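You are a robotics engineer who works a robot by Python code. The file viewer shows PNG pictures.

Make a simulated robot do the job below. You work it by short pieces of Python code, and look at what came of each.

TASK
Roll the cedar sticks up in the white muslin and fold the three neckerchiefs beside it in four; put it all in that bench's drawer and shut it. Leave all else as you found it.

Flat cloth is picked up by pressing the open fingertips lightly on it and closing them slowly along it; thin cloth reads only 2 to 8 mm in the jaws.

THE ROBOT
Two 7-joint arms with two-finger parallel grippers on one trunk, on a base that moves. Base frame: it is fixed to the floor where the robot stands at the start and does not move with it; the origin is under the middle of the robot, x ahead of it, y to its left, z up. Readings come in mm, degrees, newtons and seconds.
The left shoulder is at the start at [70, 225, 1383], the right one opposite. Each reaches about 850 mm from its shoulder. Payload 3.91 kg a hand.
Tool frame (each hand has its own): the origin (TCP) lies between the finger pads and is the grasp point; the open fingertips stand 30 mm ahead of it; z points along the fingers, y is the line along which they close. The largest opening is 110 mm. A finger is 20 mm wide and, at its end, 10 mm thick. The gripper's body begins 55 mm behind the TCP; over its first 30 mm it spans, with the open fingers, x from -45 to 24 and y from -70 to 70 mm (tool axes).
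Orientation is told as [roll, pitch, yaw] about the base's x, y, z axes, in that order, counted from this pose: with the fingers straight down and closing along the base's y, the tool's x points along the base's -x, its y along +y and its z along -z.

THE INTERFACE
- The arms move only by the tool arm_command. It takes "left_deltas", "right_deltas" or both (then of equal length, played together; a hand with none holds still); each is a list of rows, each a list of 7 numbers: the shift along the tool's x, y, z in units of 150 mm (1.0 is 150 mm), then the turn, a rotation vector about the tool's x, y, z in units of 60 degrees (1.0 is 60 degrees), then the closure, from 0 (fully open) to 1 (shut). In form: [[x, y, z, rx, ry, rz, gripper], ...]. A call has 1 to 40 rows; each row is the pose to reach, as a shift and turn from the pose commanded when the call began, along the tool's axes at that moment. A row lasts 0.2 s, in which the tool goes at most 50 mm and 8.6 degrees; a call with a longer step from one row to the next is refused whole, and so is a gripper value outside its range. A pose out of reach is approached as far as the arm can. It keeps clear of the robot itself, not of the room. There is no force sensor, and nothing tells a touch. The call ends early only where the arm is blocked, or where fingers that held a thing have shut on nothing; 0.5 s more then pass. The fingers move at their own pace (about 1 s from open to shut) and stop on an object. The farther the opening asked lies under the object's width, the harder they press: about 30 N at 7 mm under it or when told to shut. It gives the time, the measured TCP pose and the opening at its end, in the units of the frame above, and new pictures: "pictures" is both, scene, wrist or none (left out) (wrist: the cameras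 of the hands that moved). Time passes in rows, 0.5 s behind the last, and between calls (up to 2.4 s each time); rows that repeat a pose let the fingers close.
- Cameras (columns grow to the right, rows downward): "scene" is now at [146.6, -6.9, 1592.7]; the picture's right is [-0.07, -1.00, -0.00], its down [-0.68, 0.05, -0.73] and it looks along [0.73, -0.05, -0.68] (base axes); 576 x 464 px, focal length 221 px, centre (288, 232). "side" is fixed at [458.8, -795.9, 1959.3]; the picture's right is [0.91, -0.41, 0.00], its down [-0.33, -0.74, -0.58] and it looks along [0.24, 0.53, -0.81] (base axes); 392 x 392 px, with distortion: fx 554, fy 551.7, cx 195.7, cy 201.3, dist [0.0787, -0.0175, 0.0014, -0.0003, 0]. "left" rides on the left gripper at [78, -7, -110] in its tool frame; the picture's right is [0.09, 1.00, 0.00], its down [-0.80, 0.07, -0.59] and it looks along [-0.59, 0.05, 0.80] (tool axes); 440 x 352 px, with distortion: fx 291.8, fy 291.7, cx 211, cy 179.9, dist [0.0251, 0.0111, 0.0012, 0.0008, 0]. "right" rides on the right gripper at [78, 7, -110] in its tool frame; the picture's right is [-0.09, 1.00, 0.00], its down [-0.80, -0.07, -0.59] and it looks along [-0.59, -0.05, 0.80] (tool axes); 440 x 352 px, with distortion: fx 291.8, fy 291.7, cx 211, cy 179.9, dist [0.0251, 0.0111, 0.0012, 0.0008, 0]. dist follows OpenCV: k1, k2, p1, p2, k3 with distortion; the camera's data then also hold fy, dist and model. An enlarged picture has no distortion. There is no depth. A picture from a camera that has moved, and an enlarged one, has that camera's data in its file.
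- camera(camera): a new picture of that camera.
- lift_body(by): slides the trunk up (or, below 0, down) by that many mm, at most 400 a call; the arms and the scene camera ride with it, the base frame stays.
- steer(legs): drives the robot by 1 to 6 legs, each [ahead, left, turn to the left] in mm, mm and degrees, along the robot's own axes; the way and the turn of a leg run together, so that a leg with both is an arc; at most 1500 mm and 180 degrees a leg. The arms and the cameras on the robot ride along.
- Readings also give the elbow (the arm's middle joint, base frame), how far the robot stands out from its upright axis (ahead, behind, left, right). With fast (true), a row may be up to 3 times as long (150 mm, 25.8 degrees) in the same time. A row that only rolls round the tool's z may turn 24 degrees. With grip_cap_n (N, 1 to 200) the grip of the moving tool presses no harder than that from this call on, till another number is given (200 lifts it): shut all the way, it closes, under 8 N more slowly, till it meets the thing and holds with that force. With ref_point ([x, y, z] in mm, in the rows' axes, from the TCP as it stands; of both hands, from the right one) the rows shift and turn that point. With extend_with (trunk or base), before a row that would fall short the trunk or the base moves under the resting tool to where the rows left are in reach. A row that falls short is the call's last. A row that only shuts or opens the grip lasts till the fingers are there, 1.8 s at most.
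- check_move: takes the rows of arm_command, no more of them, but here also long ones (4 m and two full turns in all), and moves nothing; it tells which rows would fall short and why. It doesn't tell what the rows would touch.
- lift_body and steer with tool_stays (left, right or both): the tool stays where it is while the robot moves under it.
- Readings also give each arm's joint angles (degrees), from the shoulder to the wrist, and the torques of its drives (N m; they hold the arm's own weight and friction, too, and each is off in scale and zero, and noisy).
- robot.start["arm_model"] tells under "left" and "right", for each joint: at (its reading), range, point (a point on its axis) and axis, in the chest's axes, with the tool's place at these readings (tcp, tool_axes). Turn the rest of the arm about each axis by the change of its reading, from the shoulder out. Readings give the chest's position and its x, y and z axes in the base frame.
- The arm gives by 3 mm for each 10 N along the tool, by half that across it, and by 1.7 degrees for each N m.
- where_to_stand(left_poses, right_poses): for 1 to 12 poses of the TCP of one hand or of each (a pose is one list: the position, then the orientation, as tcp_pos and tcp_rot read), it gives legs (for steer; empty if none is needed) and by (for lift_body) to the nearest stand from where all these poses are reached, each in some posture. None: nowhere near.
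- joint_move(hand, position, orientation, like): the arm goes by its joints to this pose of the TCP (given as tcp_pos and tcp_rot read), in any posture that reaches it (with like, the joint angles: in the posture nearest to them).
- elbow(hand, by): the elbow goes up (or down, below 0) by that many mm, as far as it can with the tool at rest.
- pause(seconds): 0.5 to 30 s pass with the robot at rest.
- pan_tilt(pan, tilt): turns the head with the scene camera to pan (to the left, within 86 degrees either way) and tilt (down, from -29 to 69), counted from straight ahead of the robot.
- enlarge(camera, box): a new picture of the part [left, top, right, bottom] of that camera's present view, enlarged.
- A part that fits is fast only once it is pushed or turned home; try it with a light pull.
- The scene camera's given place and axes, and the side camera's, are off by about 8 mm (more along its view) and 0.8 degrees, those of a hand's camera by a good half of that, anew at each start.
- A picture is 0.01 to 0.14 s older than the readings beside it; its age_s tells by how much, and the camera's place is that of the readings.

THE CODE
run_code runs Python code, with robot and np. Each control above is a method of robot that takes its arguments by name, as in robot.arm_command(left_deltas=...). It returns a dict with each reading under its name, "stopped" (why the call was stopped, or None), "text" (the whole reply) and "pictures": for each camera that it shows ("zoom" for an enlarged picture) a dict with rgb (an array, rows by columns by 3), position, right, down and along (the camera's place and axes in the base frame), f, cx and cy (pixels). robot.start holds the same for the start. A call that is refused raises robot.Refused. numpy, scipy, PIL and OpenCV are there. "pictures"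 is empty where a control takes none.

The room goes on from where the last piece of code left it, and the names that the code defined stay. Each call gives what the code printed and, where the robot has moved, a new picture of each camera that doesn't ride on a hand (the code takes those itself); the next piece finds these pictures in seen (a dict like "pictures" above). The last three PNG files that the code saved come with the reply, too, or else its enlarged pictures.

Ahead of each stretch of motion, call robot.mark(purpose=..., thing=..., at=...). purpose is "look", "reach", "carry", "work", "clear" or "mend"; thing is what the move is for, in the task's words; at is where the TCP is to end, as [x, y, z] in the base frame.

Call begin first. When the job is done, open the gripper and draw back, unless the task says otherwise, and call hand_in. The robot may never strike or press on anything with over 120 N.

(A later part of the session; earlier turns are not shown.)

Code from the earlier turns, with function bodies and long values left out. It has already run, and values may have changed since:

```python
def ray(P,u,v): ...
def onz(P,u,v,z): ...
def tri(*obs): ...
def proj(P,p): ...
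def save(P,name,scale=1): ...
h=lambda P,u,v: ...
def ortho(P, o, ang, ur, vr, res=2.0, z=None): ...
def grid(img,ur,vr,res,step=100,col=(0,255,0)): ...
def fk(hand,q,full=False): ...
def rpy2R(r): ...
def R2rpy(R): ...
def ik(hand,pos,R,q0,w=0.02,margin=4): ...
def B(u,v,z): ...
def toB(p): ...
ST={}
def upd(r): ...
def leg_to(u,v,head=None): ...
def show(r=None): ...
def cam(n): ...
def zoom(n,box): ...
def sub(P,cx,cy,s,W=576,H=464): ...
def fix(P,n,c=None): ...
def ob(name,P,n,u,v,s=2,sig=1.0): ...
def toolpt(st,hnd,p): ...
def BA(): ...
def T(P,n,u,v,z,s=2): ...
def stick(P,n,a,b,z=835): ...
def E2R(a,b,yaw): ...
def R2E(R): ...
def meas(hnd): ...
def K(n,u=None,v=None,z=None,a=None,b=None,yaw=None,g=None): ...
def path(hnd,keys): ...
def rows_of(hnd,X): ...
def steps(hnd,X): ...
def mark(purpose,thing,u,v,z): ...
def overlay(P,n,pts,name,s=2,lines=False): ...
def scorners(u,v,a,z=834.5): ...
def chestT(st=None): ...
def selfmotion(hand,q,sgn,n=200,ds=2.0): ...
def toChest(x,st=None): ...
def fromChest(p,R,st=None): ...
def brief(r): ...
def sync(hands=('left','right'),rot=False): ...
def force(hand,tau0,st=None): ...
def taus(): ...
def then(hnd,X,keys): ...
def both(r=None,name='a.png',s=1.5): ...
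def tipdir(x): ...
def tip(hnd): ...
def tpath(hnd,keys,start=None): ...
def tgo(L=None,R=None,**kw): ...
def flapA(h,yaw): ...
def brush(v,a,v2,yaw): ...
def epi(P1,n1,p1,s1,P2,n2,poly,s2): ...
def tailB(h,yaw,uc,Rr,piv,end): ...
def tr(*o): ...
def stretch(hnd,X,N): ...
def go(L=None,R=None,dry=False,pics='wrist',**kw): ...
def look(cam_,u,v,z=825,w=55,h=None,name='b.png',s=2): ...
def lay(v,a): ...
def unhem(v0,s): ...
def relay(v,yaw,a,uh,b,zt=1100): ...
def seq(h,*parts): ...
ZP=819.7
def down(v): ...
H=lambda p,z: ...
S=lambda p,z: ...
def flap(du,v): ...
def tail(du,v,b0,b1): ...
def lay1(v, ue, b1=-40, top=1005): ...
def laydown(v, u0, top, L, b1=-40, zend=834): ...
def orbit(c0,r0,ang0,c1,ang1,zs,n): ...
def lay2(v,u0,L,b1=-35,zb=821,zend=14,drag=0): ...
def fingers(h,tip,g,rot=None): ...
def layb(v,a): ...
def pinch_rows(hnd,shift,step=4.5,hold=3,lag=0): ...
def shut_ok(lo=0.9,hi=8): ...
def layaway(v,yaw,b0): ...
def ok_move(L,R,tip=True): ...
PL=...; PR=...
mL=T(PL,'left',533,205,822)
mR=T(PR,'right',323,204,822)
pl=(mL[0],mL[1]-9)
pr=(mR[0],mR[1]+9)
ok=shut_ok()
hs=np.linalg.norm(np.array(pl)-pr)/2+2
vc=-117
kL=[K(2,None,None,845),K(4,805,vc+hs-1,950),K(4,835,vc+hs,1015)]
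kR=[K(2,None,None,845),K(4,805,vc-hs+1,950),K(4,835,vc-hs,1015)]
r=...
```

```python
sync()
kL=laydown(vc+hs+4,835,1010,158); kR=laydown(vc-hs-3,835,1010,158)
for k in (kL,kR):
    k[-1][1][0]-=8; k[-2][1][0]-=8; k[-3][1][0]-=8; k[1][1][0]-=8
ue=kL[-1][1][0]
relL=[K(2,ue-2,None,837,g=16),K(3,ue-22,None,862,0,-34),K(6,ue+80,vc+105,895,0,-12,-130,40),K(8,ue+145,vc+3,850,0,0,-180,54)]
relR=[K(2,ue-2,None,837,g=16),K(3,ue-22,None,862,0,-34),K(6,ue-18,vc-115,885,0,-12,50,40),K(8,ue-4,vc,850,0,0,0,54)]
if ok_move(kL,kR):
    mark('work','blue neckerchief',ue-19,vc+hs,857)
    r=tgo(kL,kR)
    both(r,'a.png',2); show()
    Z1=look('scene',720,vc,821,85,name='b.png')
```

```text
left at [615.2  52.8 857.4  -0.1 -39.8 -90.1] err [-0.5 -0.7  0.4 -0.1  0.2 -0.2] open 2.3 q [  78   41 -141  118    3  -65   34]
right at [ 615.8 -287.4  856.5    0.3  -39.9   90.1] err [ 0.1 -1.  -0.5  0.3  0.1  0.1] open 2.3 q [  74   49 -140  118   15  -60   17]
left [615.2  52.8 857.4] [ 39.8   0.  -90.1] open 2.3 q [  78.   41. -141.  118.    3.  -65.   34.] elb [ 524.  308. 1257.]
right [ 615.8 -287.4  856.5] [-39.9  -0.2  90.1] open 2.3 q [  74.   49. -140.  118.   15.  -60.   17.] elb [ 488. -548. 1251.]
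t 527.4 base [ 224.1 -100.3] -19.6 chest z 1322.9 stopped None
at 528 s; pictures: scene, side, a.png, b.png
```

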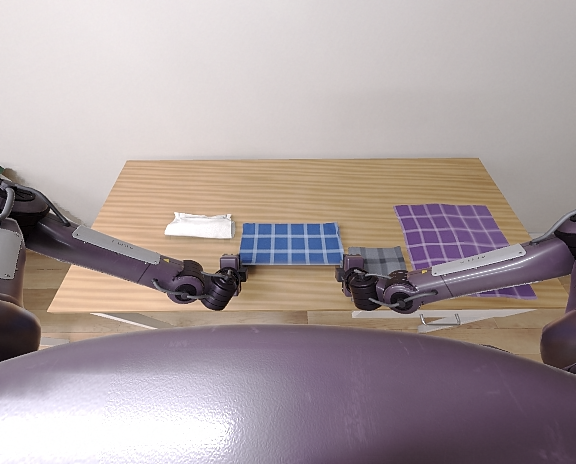

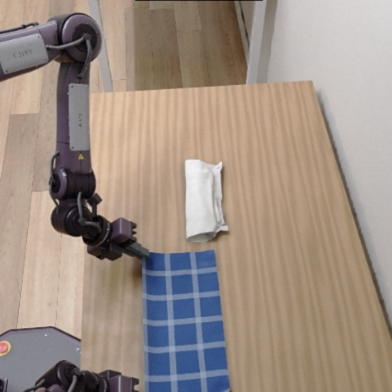

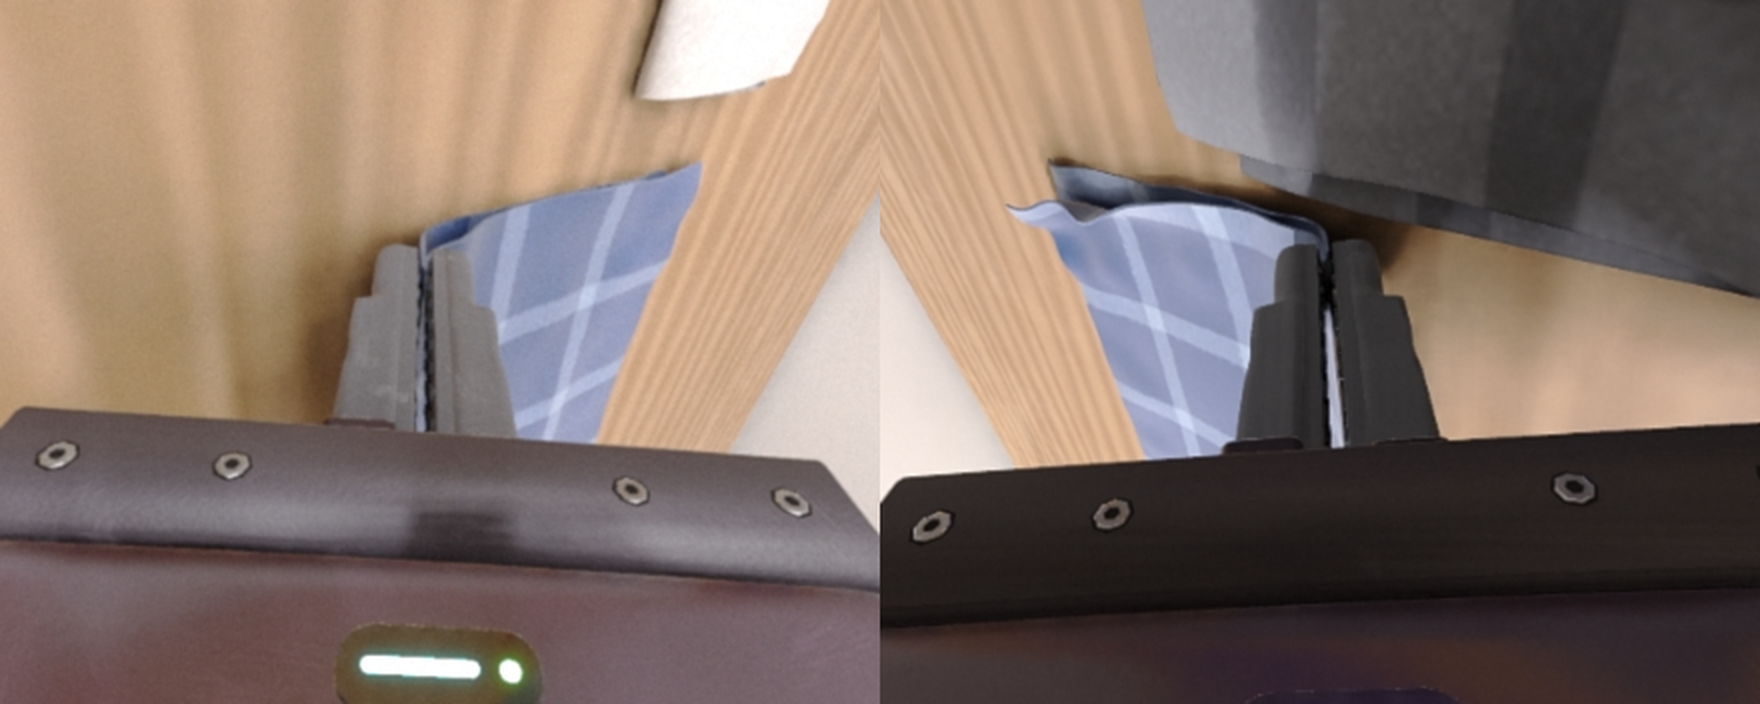

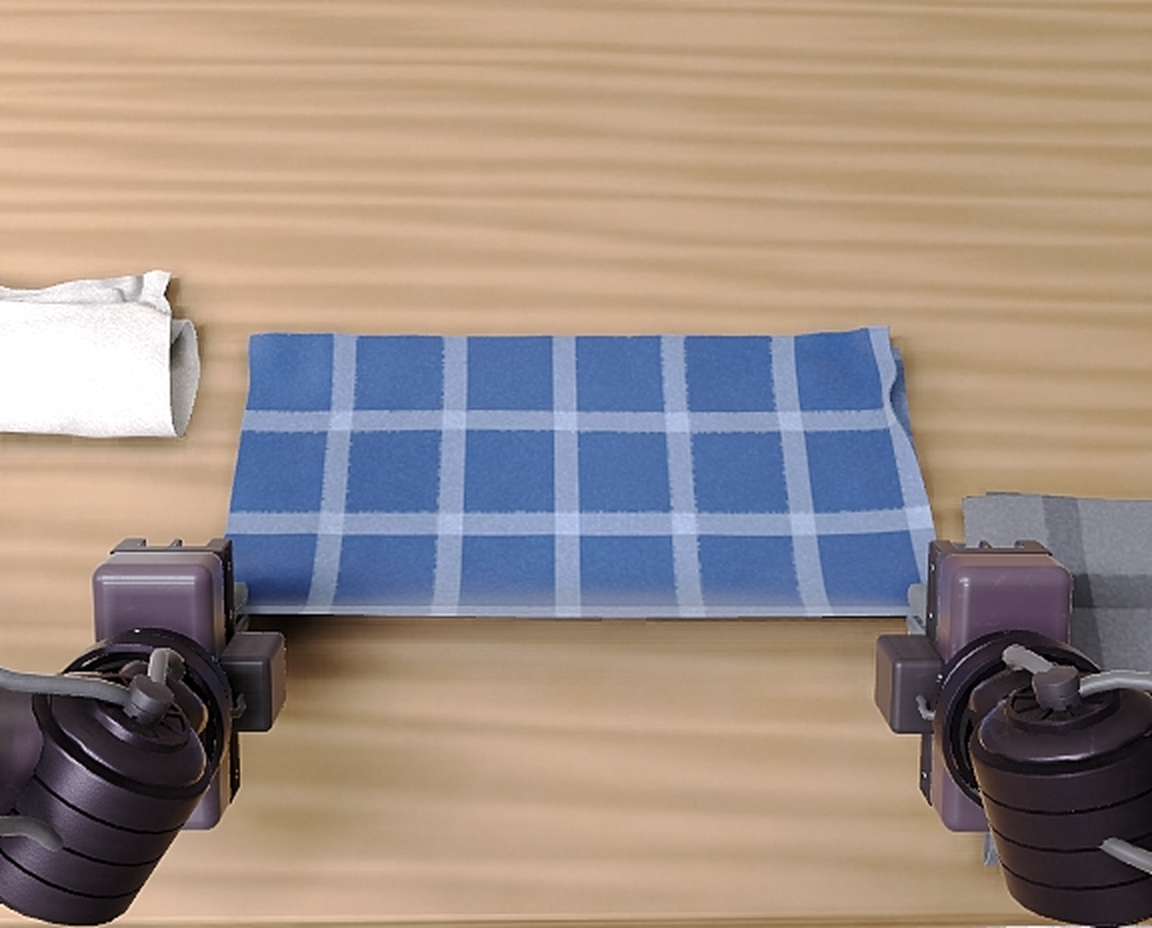

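```python
f=T(Z1,'scene',575,336,823); n=T(Z1,'scene',581,612,832); print(f,n)
relL[-1]=K(8,f[0]-18,f[1]-3,846,0,0,-180,54); relR[-1]=K(8,n[0]+6,n[1]-3,850,0,0,0,54)
if ok_move(relL,relR):
    mark('reach','blue neckerchief',f[0]-18,f[1],878)
    r=tgo(relL,relR)
    both(r,'a.png',2); show()
    PL=r['pictures']['left']; PR=r['pictures']['right']
    Z1=look('scene',720,vc,821,85,name='b.png')
```

```text
[ 798.9 -115.2  823. ] [ 632.6 -117.7  832. ]
stretched to 23
left at [ 780.1 -118.   875.8   -0.2   -0.  -179.8] err [-0.8  0.3 -0.2 -0.2 -0.   0.2] open 54.8 q [  75   -6 -105   40  -70    0  -42]
right at [ 637.6 -122.1  879.7   -0.1   -0.3    0.5] err [-1.  -1.4 -0.3 -0.1 -0.3  0.5] open 54.8 q [ 68  16 -97  88 -76 -21 160]
left [ 780.1 -118.   875.8] [   0.2    0.  -179.8] open 54.8 q [  75.   -6. -105.   40.  -70.   -0.  -42.] elb [ 581.   70. 1241.]
right [ 637.6 -122.1  879.7] [-0.1 -0.3  0.5] open 54.8 q [ 68.  16. -97.  88. -76. -21. 160.] elb [ 567. -392. 1213.]
t 533.8 base [ 224.1 -100.3] -19.6 chest z 1323.7 stopped None
at 534 s; pictures: scene, side, a.png, b.png
```

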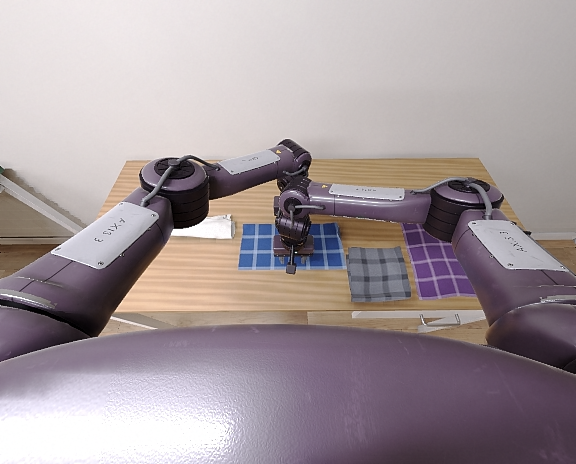

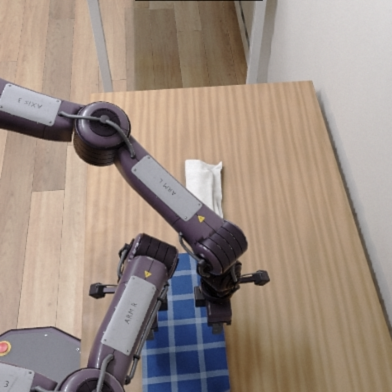

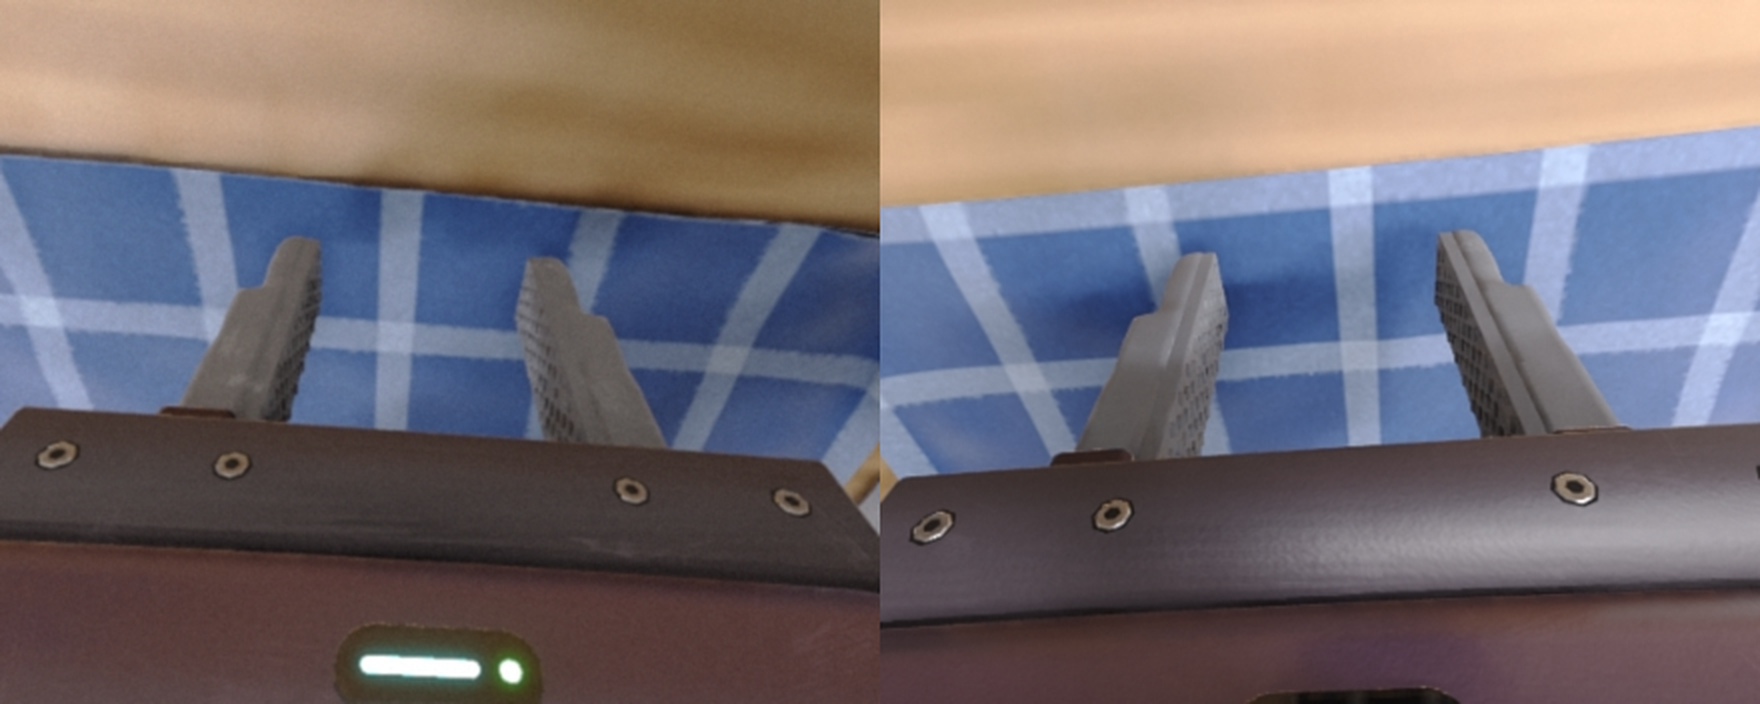

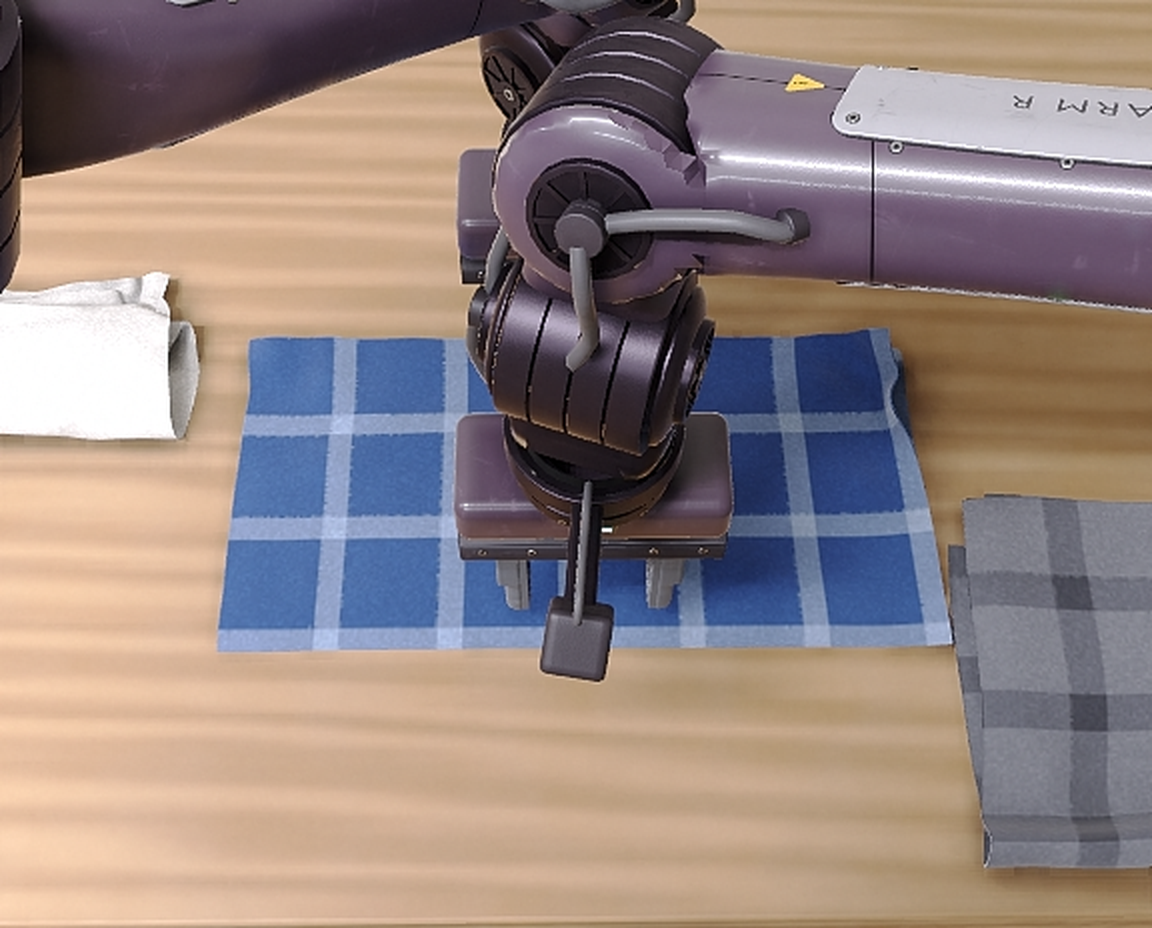

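```python
f=T(PL,'left',422,192,824); n=T(PR,'right',448,171,826); print(f,n)
pl=(f[0]-20,f[1]-4); pr=(n[0]+9,n[1]-3)
c0=(np.array(pl)+pr)/2; r0=np.linalg.norm(np.array(pl)-pr)/2+1.5; print(c0,r0)
mark('reach','blue neckerchief',*pl,851)
r=go(seq('left',('t',[K(3,*pl,826),K(1,z=ZP+.4),K(1)]),('p',(0,0),4.0)),seq('right',('t',[K(3,*pr,826),K(1,z=ZP+.6),K(1)]),('p',(0,0),4.0)))
shut_ok(); both(None,'a.png',2)
save(zoom('left',[170,80,260,152]),'b.png',2)
```

```text
[ 796.5 -117.3  824. ] [ 618.6 -120.7  826. ]
[ 702.1 -122.5] 75.96620669842163
left at [ 776.6 -120.9  852.7    0.1   -0.2 -180. ] err [ 0.1  0.4  2.6  0.1 -0.2  0. ] open 11.2 q [  72   -9 -107   34  -67    0  -44]
right at [ 627.6 -125.   852.1    0.3   -0.2    0.4] err [ 0.  -1.3  1.8  0.3 -0.2  0.4] open 5.0 q [ 65  16 -98  86 -72 -23 157]
jaws [11.2, 5.0]
at 546 s; pictures: scene, side, a.png, b.png
```

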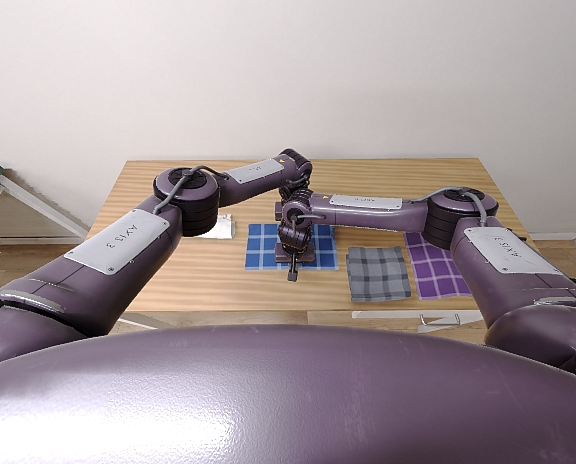

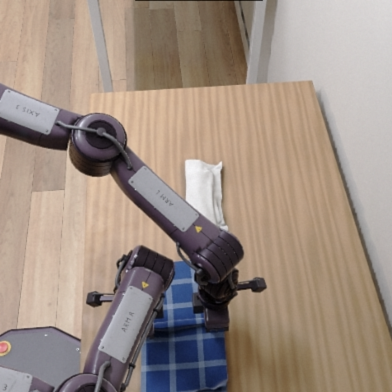

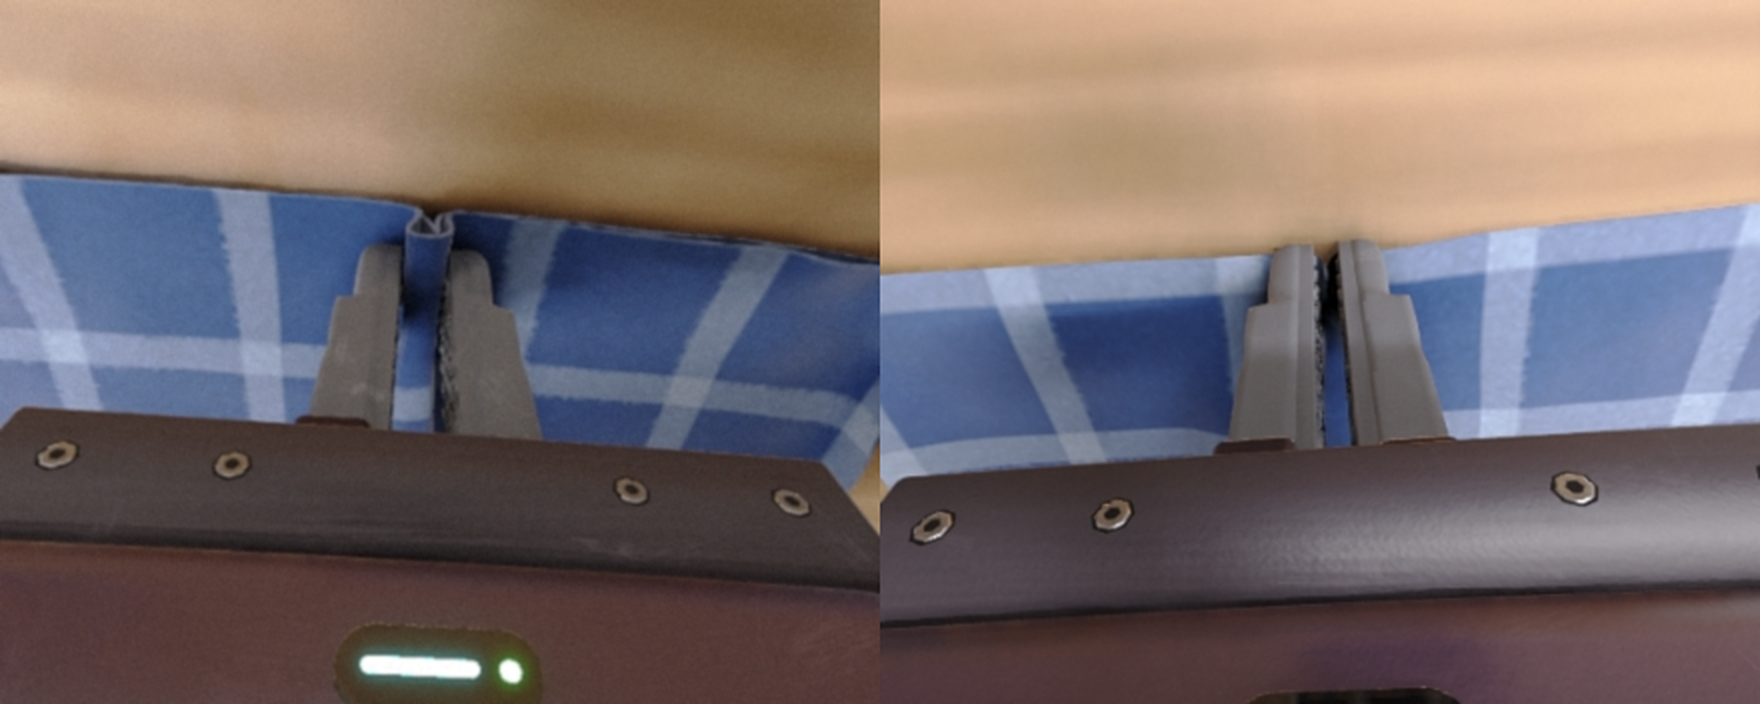

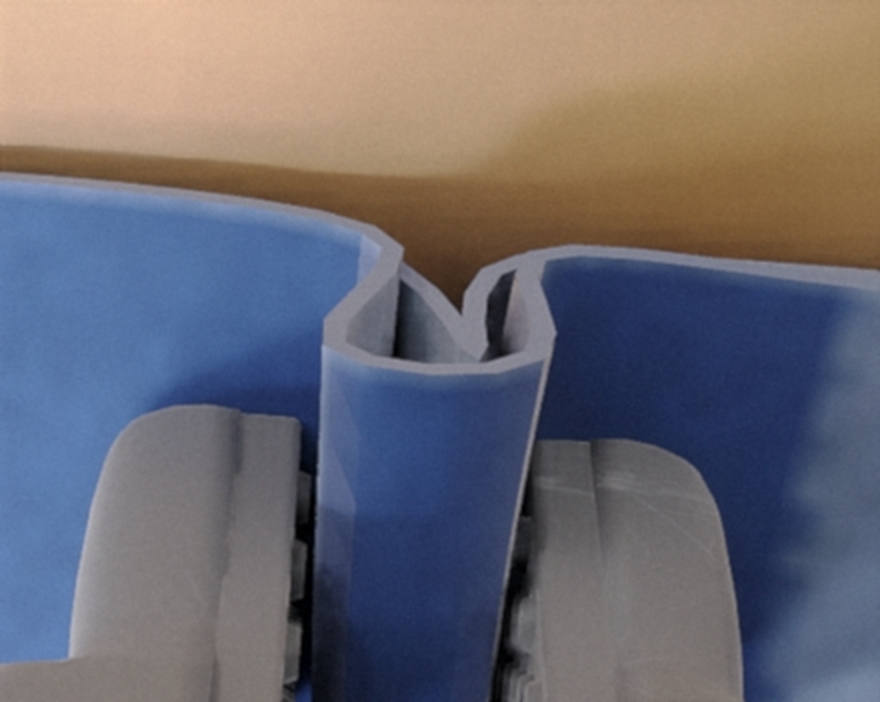

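```python
mark('work','blue neckerchief',pl[0],pl[1]+5,854)
r=tgo([K(2,None,pl[1]+5,824),K(3)],None,pics='none')
print(ST['left_opening'],ST['right_opening'])
save(zoom('left',[170,80,260,152]),'b.png',2)
```

```text
left at [ 776.  -116.2  854.1   -0.    -0.1  180. ] err [ -0.5   0.1   0.1  -0.   -0.1 360. ] open 10.9 q [  72   -7 -106   37  -68    0  -43]
10.9 5.0
at 547 s; pictures: scene, side, b.png
```

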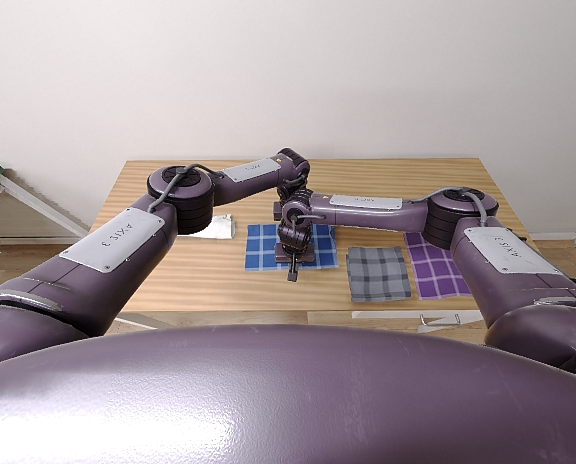

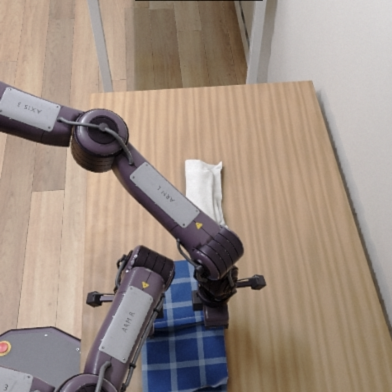

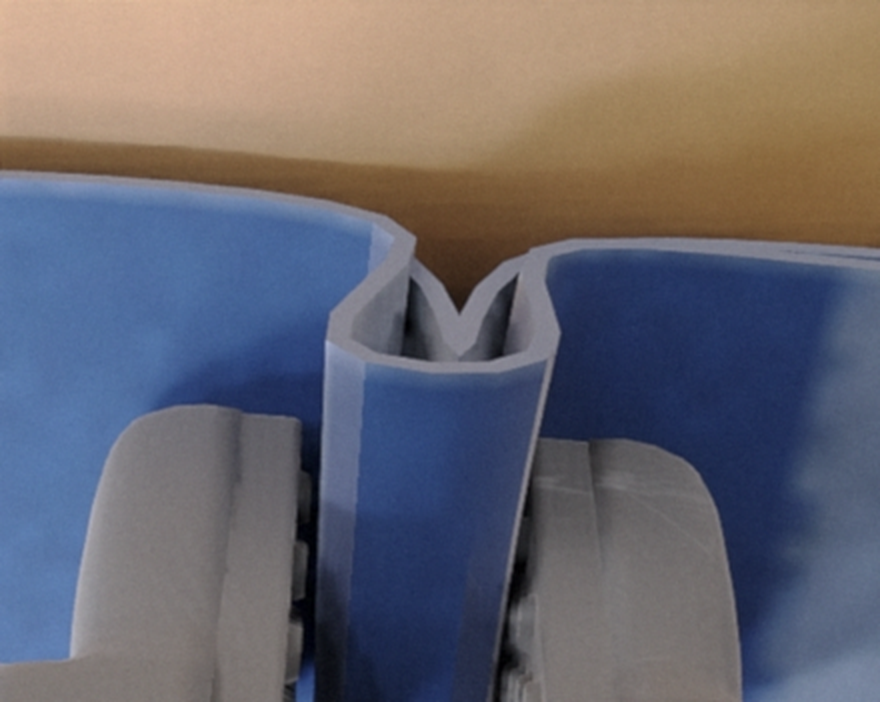

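```python
mark('mend','blue neckerchief',pl[0],pl[1]+5,851)
r=tgo([K(1,None,pl[1]+3,ZP+.8),K(4,None,pl[1],ZP+.8,g=50),K(2,None,pl[1]+3,830,g=54)],None)
PL=r['pictures']['left']; save(PL,'a.png',2)
```

```text
left at [ 776.5 -117.6  859.8    0.1    0.2  180. ] err [ -0.    0.6  -0.2   0.1   0.2 360. ] open 53.1 q [  73   -8 -106   37  -68    0  -43]
at 549 s; pictures: scene, side, a.png
```

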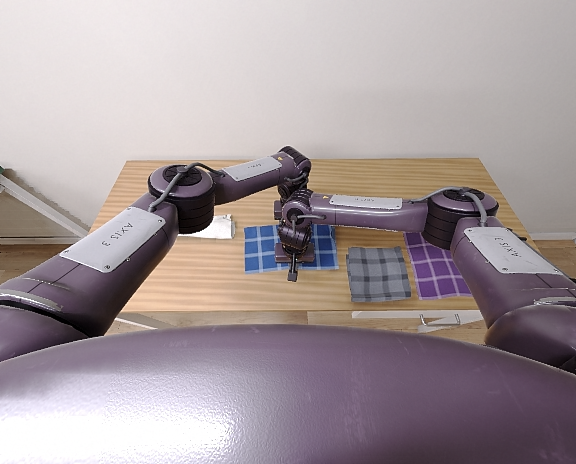

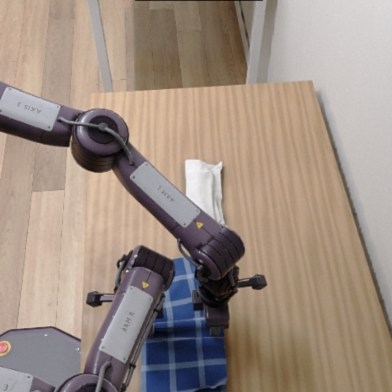

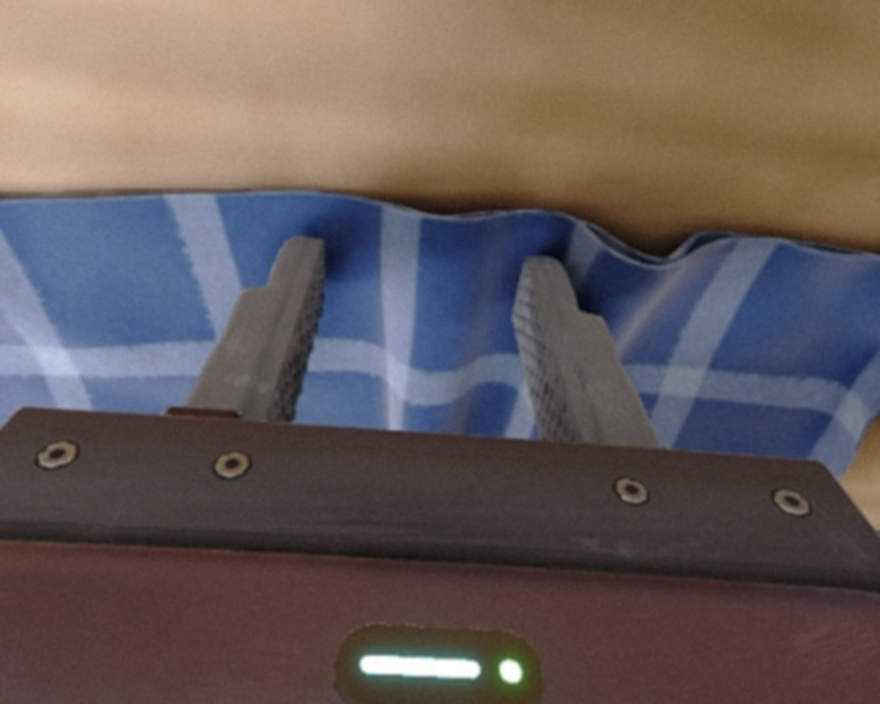

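```python
m=T(PL,'left',418,265,826); print(m)
pl=(pl[0],m[1]+2.0)
mark('mend','blue neckerchief',*pl,851)
r=go(seq('left',('t',[K(2,*pl,824,g=54),K(1,z=ZP+.4),K(1)]),('p',(0,0),4.0)),None,pics='none')
shut_ok(); both(None,'a.png',2)
save(zoom('left',[170,80,260,152]),'b.png',2)
```

```text
[ 778.7 -116.9  826. ]
left at [ 776.5 -115.6  853.2   -0.4   -0.2  179.8] err [  0.   -0.8   3.1  -0.4  -0.2 359.8] open 5.3 q [  72   -7 -106   37  -67    0  -44]
jaws [5.3, 5.0]
at 559 s; pictures: scene, side, a.png, b.png
```

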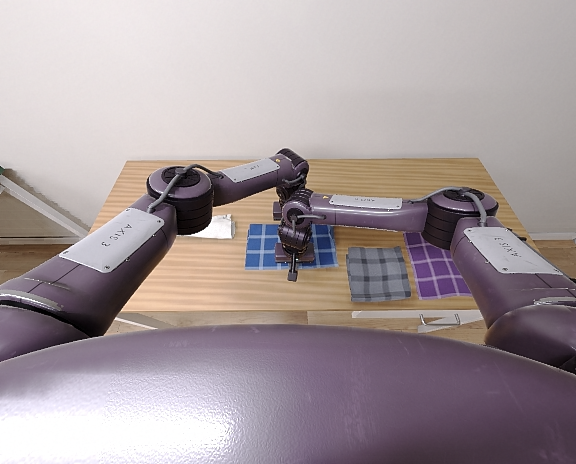

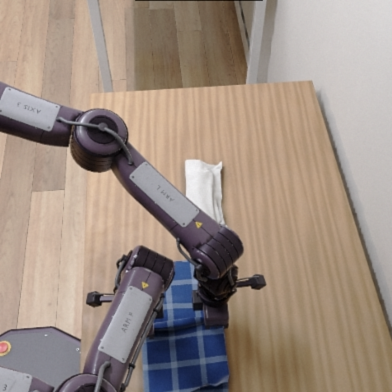

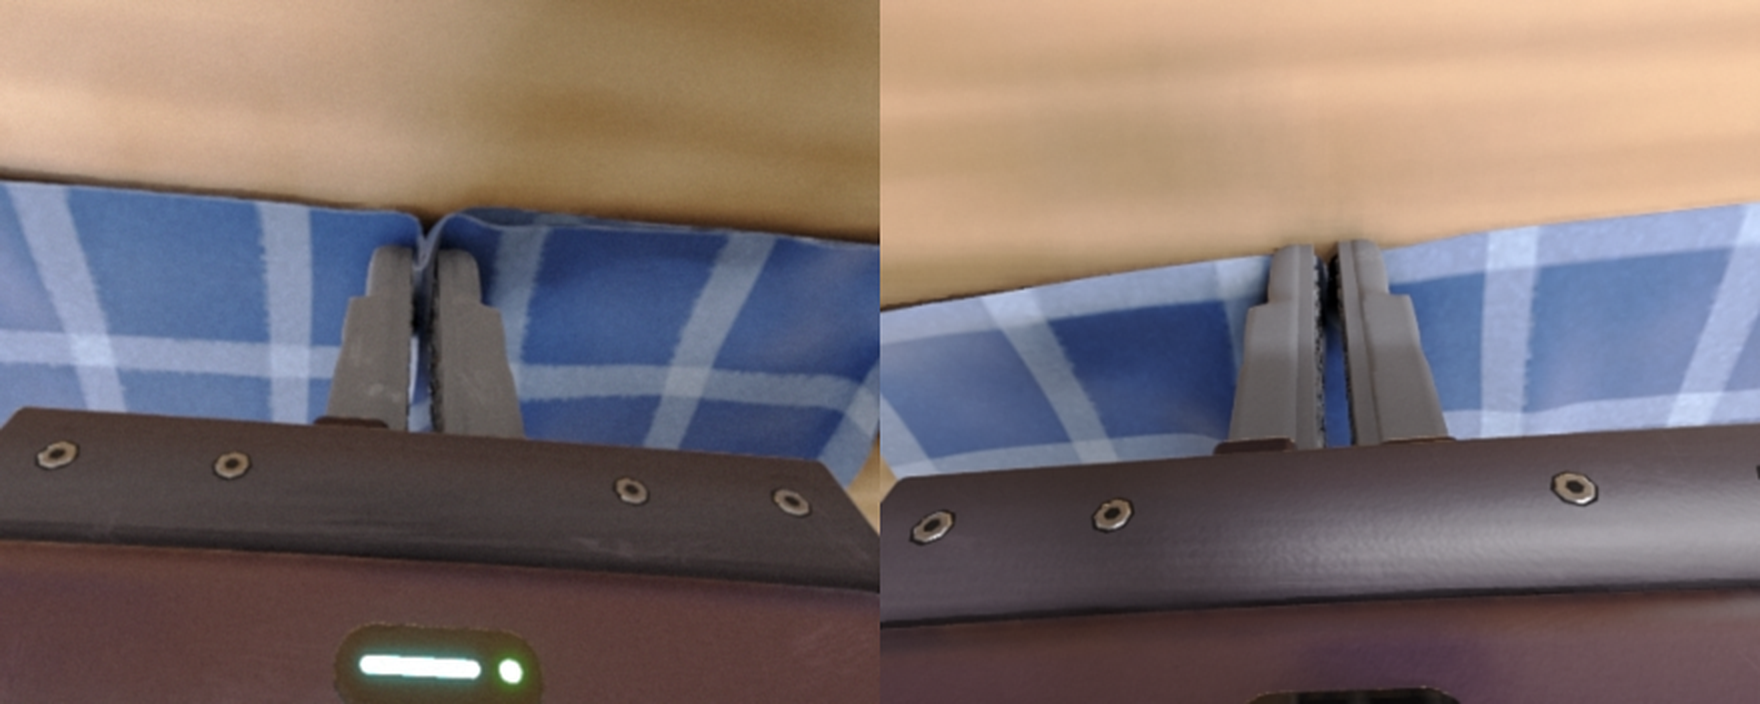

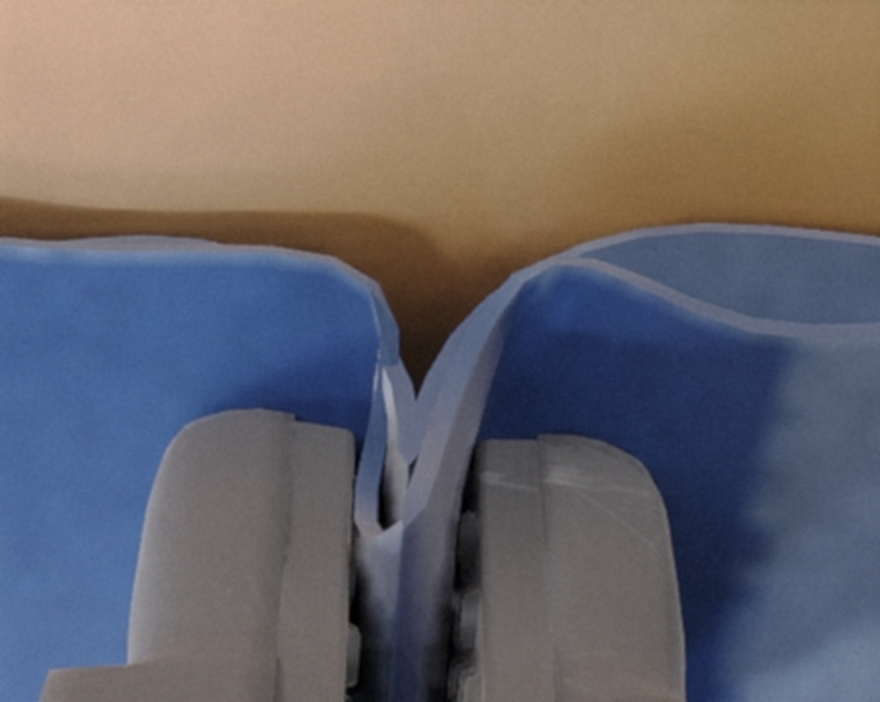

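```python
c0=(np.array(pl)+pr)/2; r0=np.linalg.norm(np.array(pl)-pr)/2+1.5
mark('work','blue neckerchief',*pl,895)
r=tgo([K(4,z=862)],[K(4,z=862)])
both(r,'a.png',2); print(ST['left_opening'],ST['right_opening'])
```

```text
left at [ 775.8 -114.2  892.6   -0.1   -0.1  179.9] err [ -0.7   0.7   0.6  -0.1  -0.1 359.9] open 5.0 q [  76   -3 -103   46  -72   -2  -40]
right at [ 627.1 -124.7  892.3    0.4    0.1    0.4] err [-0.5 -1.1  0.3  0.4  0.1  0.4] open 4.6 q [ 70  18 -98  92 -76 -19 163]
5.0 4.6
at 560 s; pictures: scene, side, a.png
```

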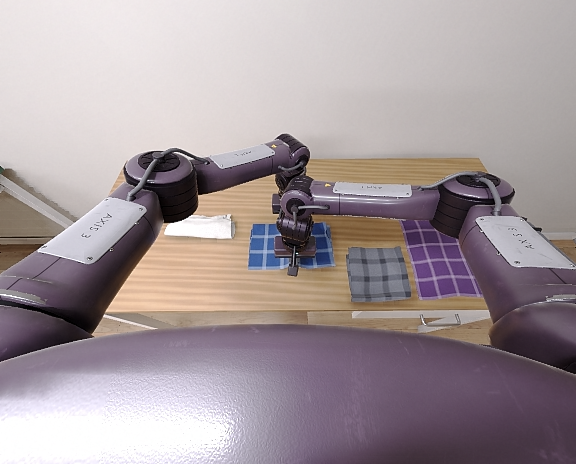

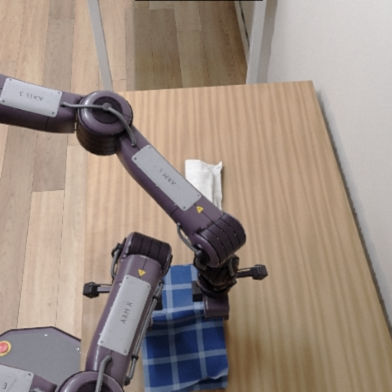

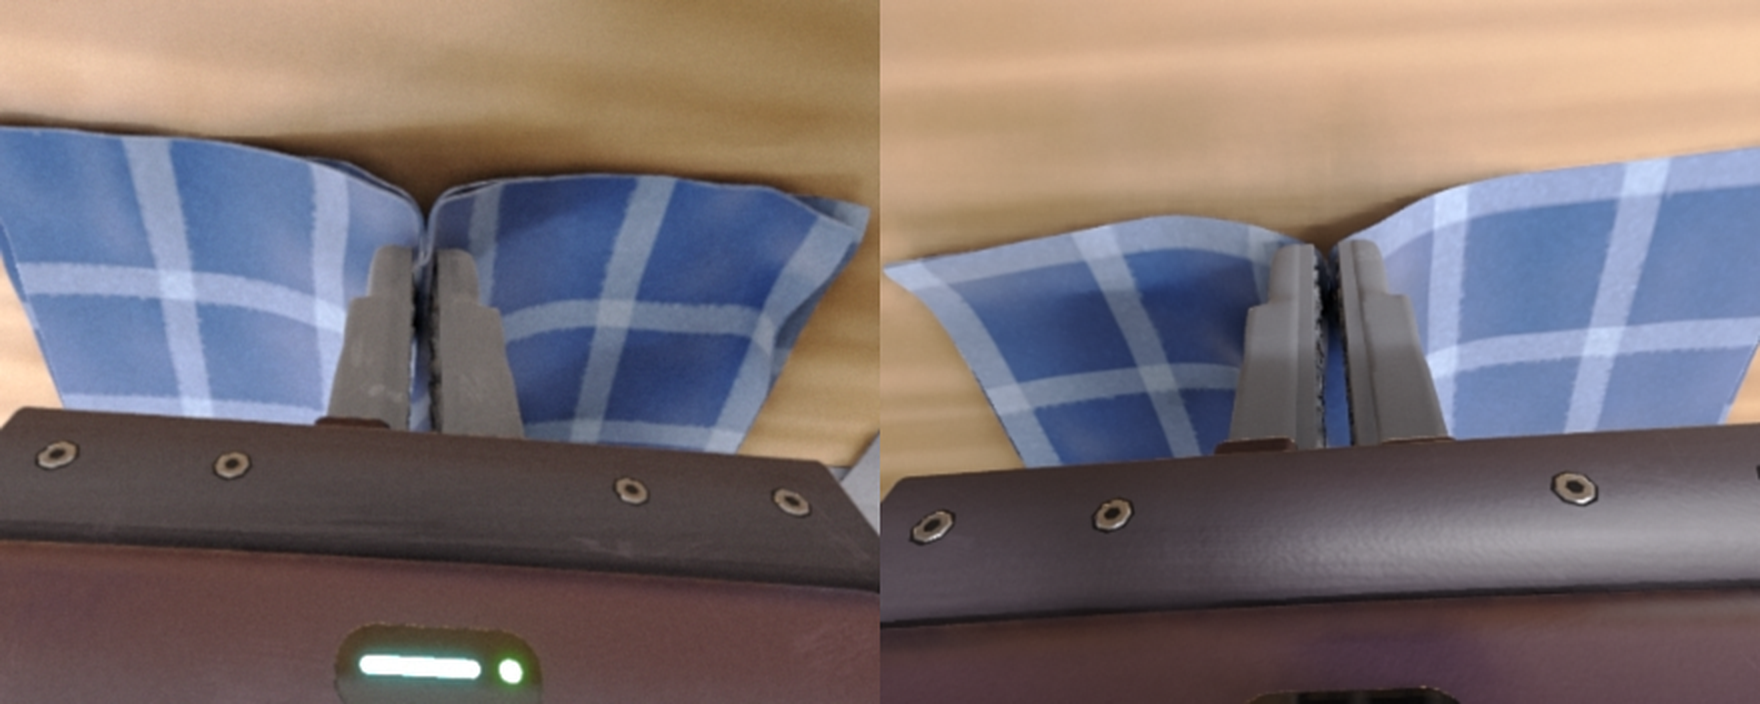

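```python
vp=-170
upL=[K(4,pl[0]+1,pl[1],960)]; upR=[K(4,pr[0]-1,pr[1],960)]
oL,oR=orbit(c0,r0,3,(795,vp),90,[1000,1008,1008,1005],[3,3,3,4])
if ok_move(upL+oL,upR+oR):
    mark('work','blue neckerchief',795,vp+r0,1035)
    r=tgo(upL+oL,upR+oR)
    both(r,'a.png',2); show()
    Z1=look('scene',785,vp,920,80,name='b.png')
```

```text
stretched to 21
left at [ 794.2  -93.7 1035.6   -0.1    0.2  -90. ] err [-0.8  0.3  0.6 -0.1  0.2  0. ] open 4.6 q [ 100    2 -114   62  -73   20   62]
right at [ 795.  -247.2 1035.     0.2    0.1   90.1] err [ 0.  -1.1  0.   0.2  0.1  0.1] open 4.3 q [ 107   21 -123   78  -66   21   56]
left [ 794.2  -93.7 1035.6] [ -0.2  -0.1 -90. ] open 4.6 q [ 100.    2. -114.   62.  -73.   20.   62.] elb [ 594.  113. 1370.]
right [ 795.  -247.2 1035. ] [ 0.1 -0.2 90.1] open 4.3 q [ 107.   21. -123.   78.  -66.   21.   56.] elb [ 573. -419. 1396.]
t 565.1 base [ 224.1 -100.3] -19.6 chest z 1323.9 stopped None
at 566 s; pictures: scene, side, a.png, b.png
```

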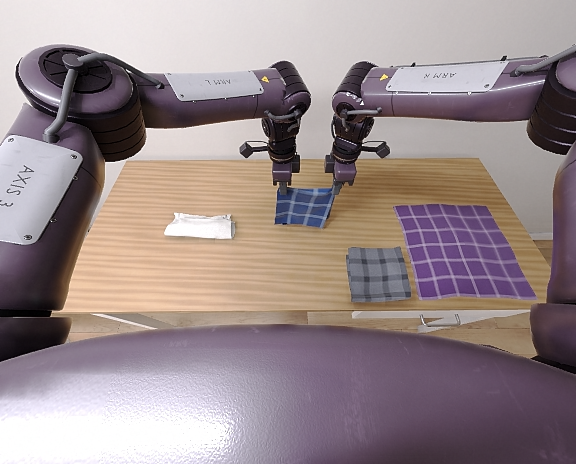

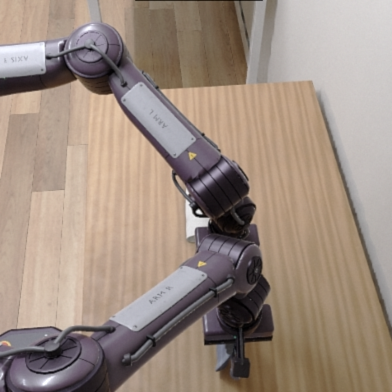

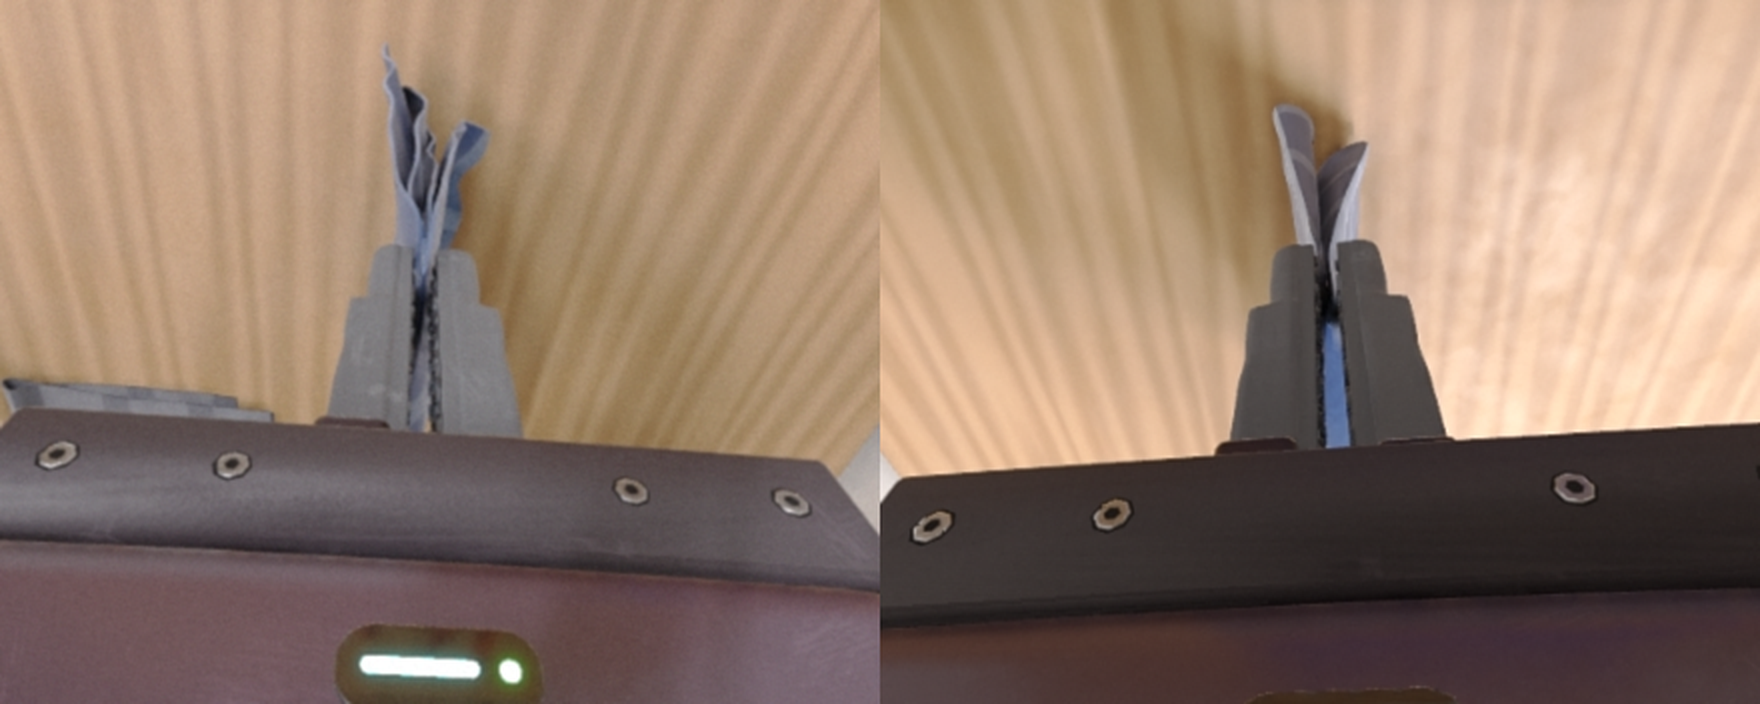

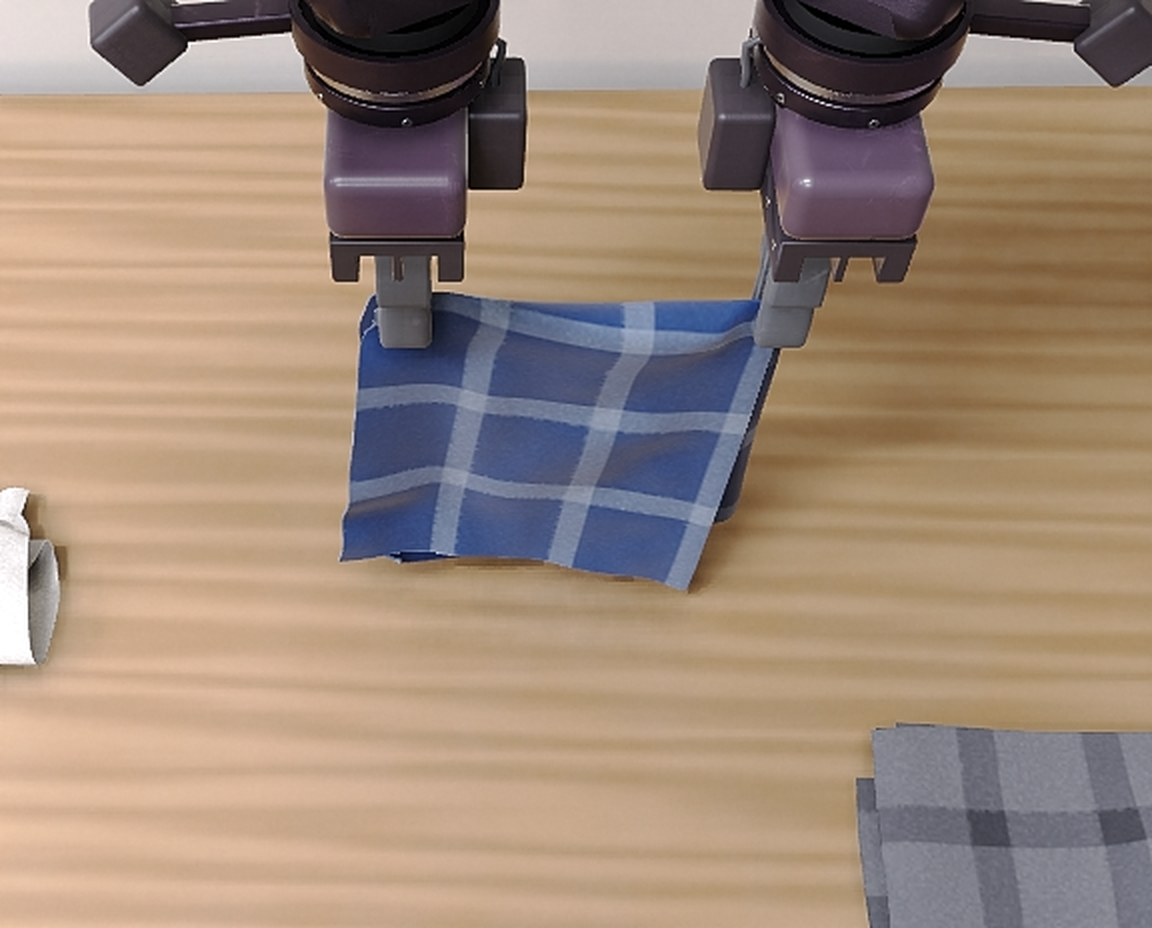

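```python
kL=lay2(vp+r0,795,158,b1=-38,drag=10,zend=13); kR=lay2(vp-r0,795,158,b1=-38,drag=10,zend=13)
ue=kL[-1][1][0]
relL=[K(2,ue-2,None,838,g=18),K(3,ue-18,None,864,0,-32),K(8,700,70,900,0,-8,-90,52)]
relR=[K(2,ue-2,None,838,g=18),K(3,ue-18,None,864,0,-32),K(8,700,-270,900,0,-8,90,52)]
XL=seq('left',('t',kL),('t',relL)); XR=seq('right',('t',kR),('t',relR))
if ok_move(XL,XR,tip=False):
    mark('work','blue neckerchief',ue-18,vp+r0,858)
    r=tgo(kL,kR); both(r,'a.png',2)
    mark('clear','blue neckerchief',696,70,930)
    r=tgo(relL,relR); show()
    Z1=look('scene',660,vp,821,55,name='b.png')
```

```text
left at [564.3 -93.7 858.7  -0.1 -37.7 -89.9] err [-0.2  0.2  1.1 -0.1  0.3  0.1] open 4.6 q [  75   -6 -132  105  -75  -58  123]
right at [ 565.  -247.5  857.3    0.1  -38.    90. ] err [ 0.5 -1.4 -0.3  0.1 -0.   0. ] open 4.3 q [  77   36 -146  122    5  -71   37]
left at [694.9  70.9 930.1  -0.2  -7.9 -90.2] err [-0.9  0.9  0.4 -0.2  0.1 -0.2] open 50.8 q [  97   37 -125  104  -55   -9   64]
right at [ 695.7 -270.6  930.     0.1   -8.1   90.2] err [-0.1 -0.6  0.3  0.1 -0.1  0.2] open 50.8 q [ 70  43 -89 100 -75 -23  54]
left [694.9  70.9 930.1] [  7.9  -0.2 -90.2] open 50.8 q [  97.   37. -125.  104.  -55.   -9.   64.] elb [ 546.  290. 1344.]
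right [ 695.7 -270.6  930. ] [-8.1 -0.1 90.2] open 50.8 q [ 70.  43. -89. 100. -75. -23.  54.] elb [ 514. -517. 1244.]
t 573.5 base [ 224.1 -100.3] -19.6 chest z 1323.9 stopped None
at 574 s; pictures: scene, side, a.png, b.png
```

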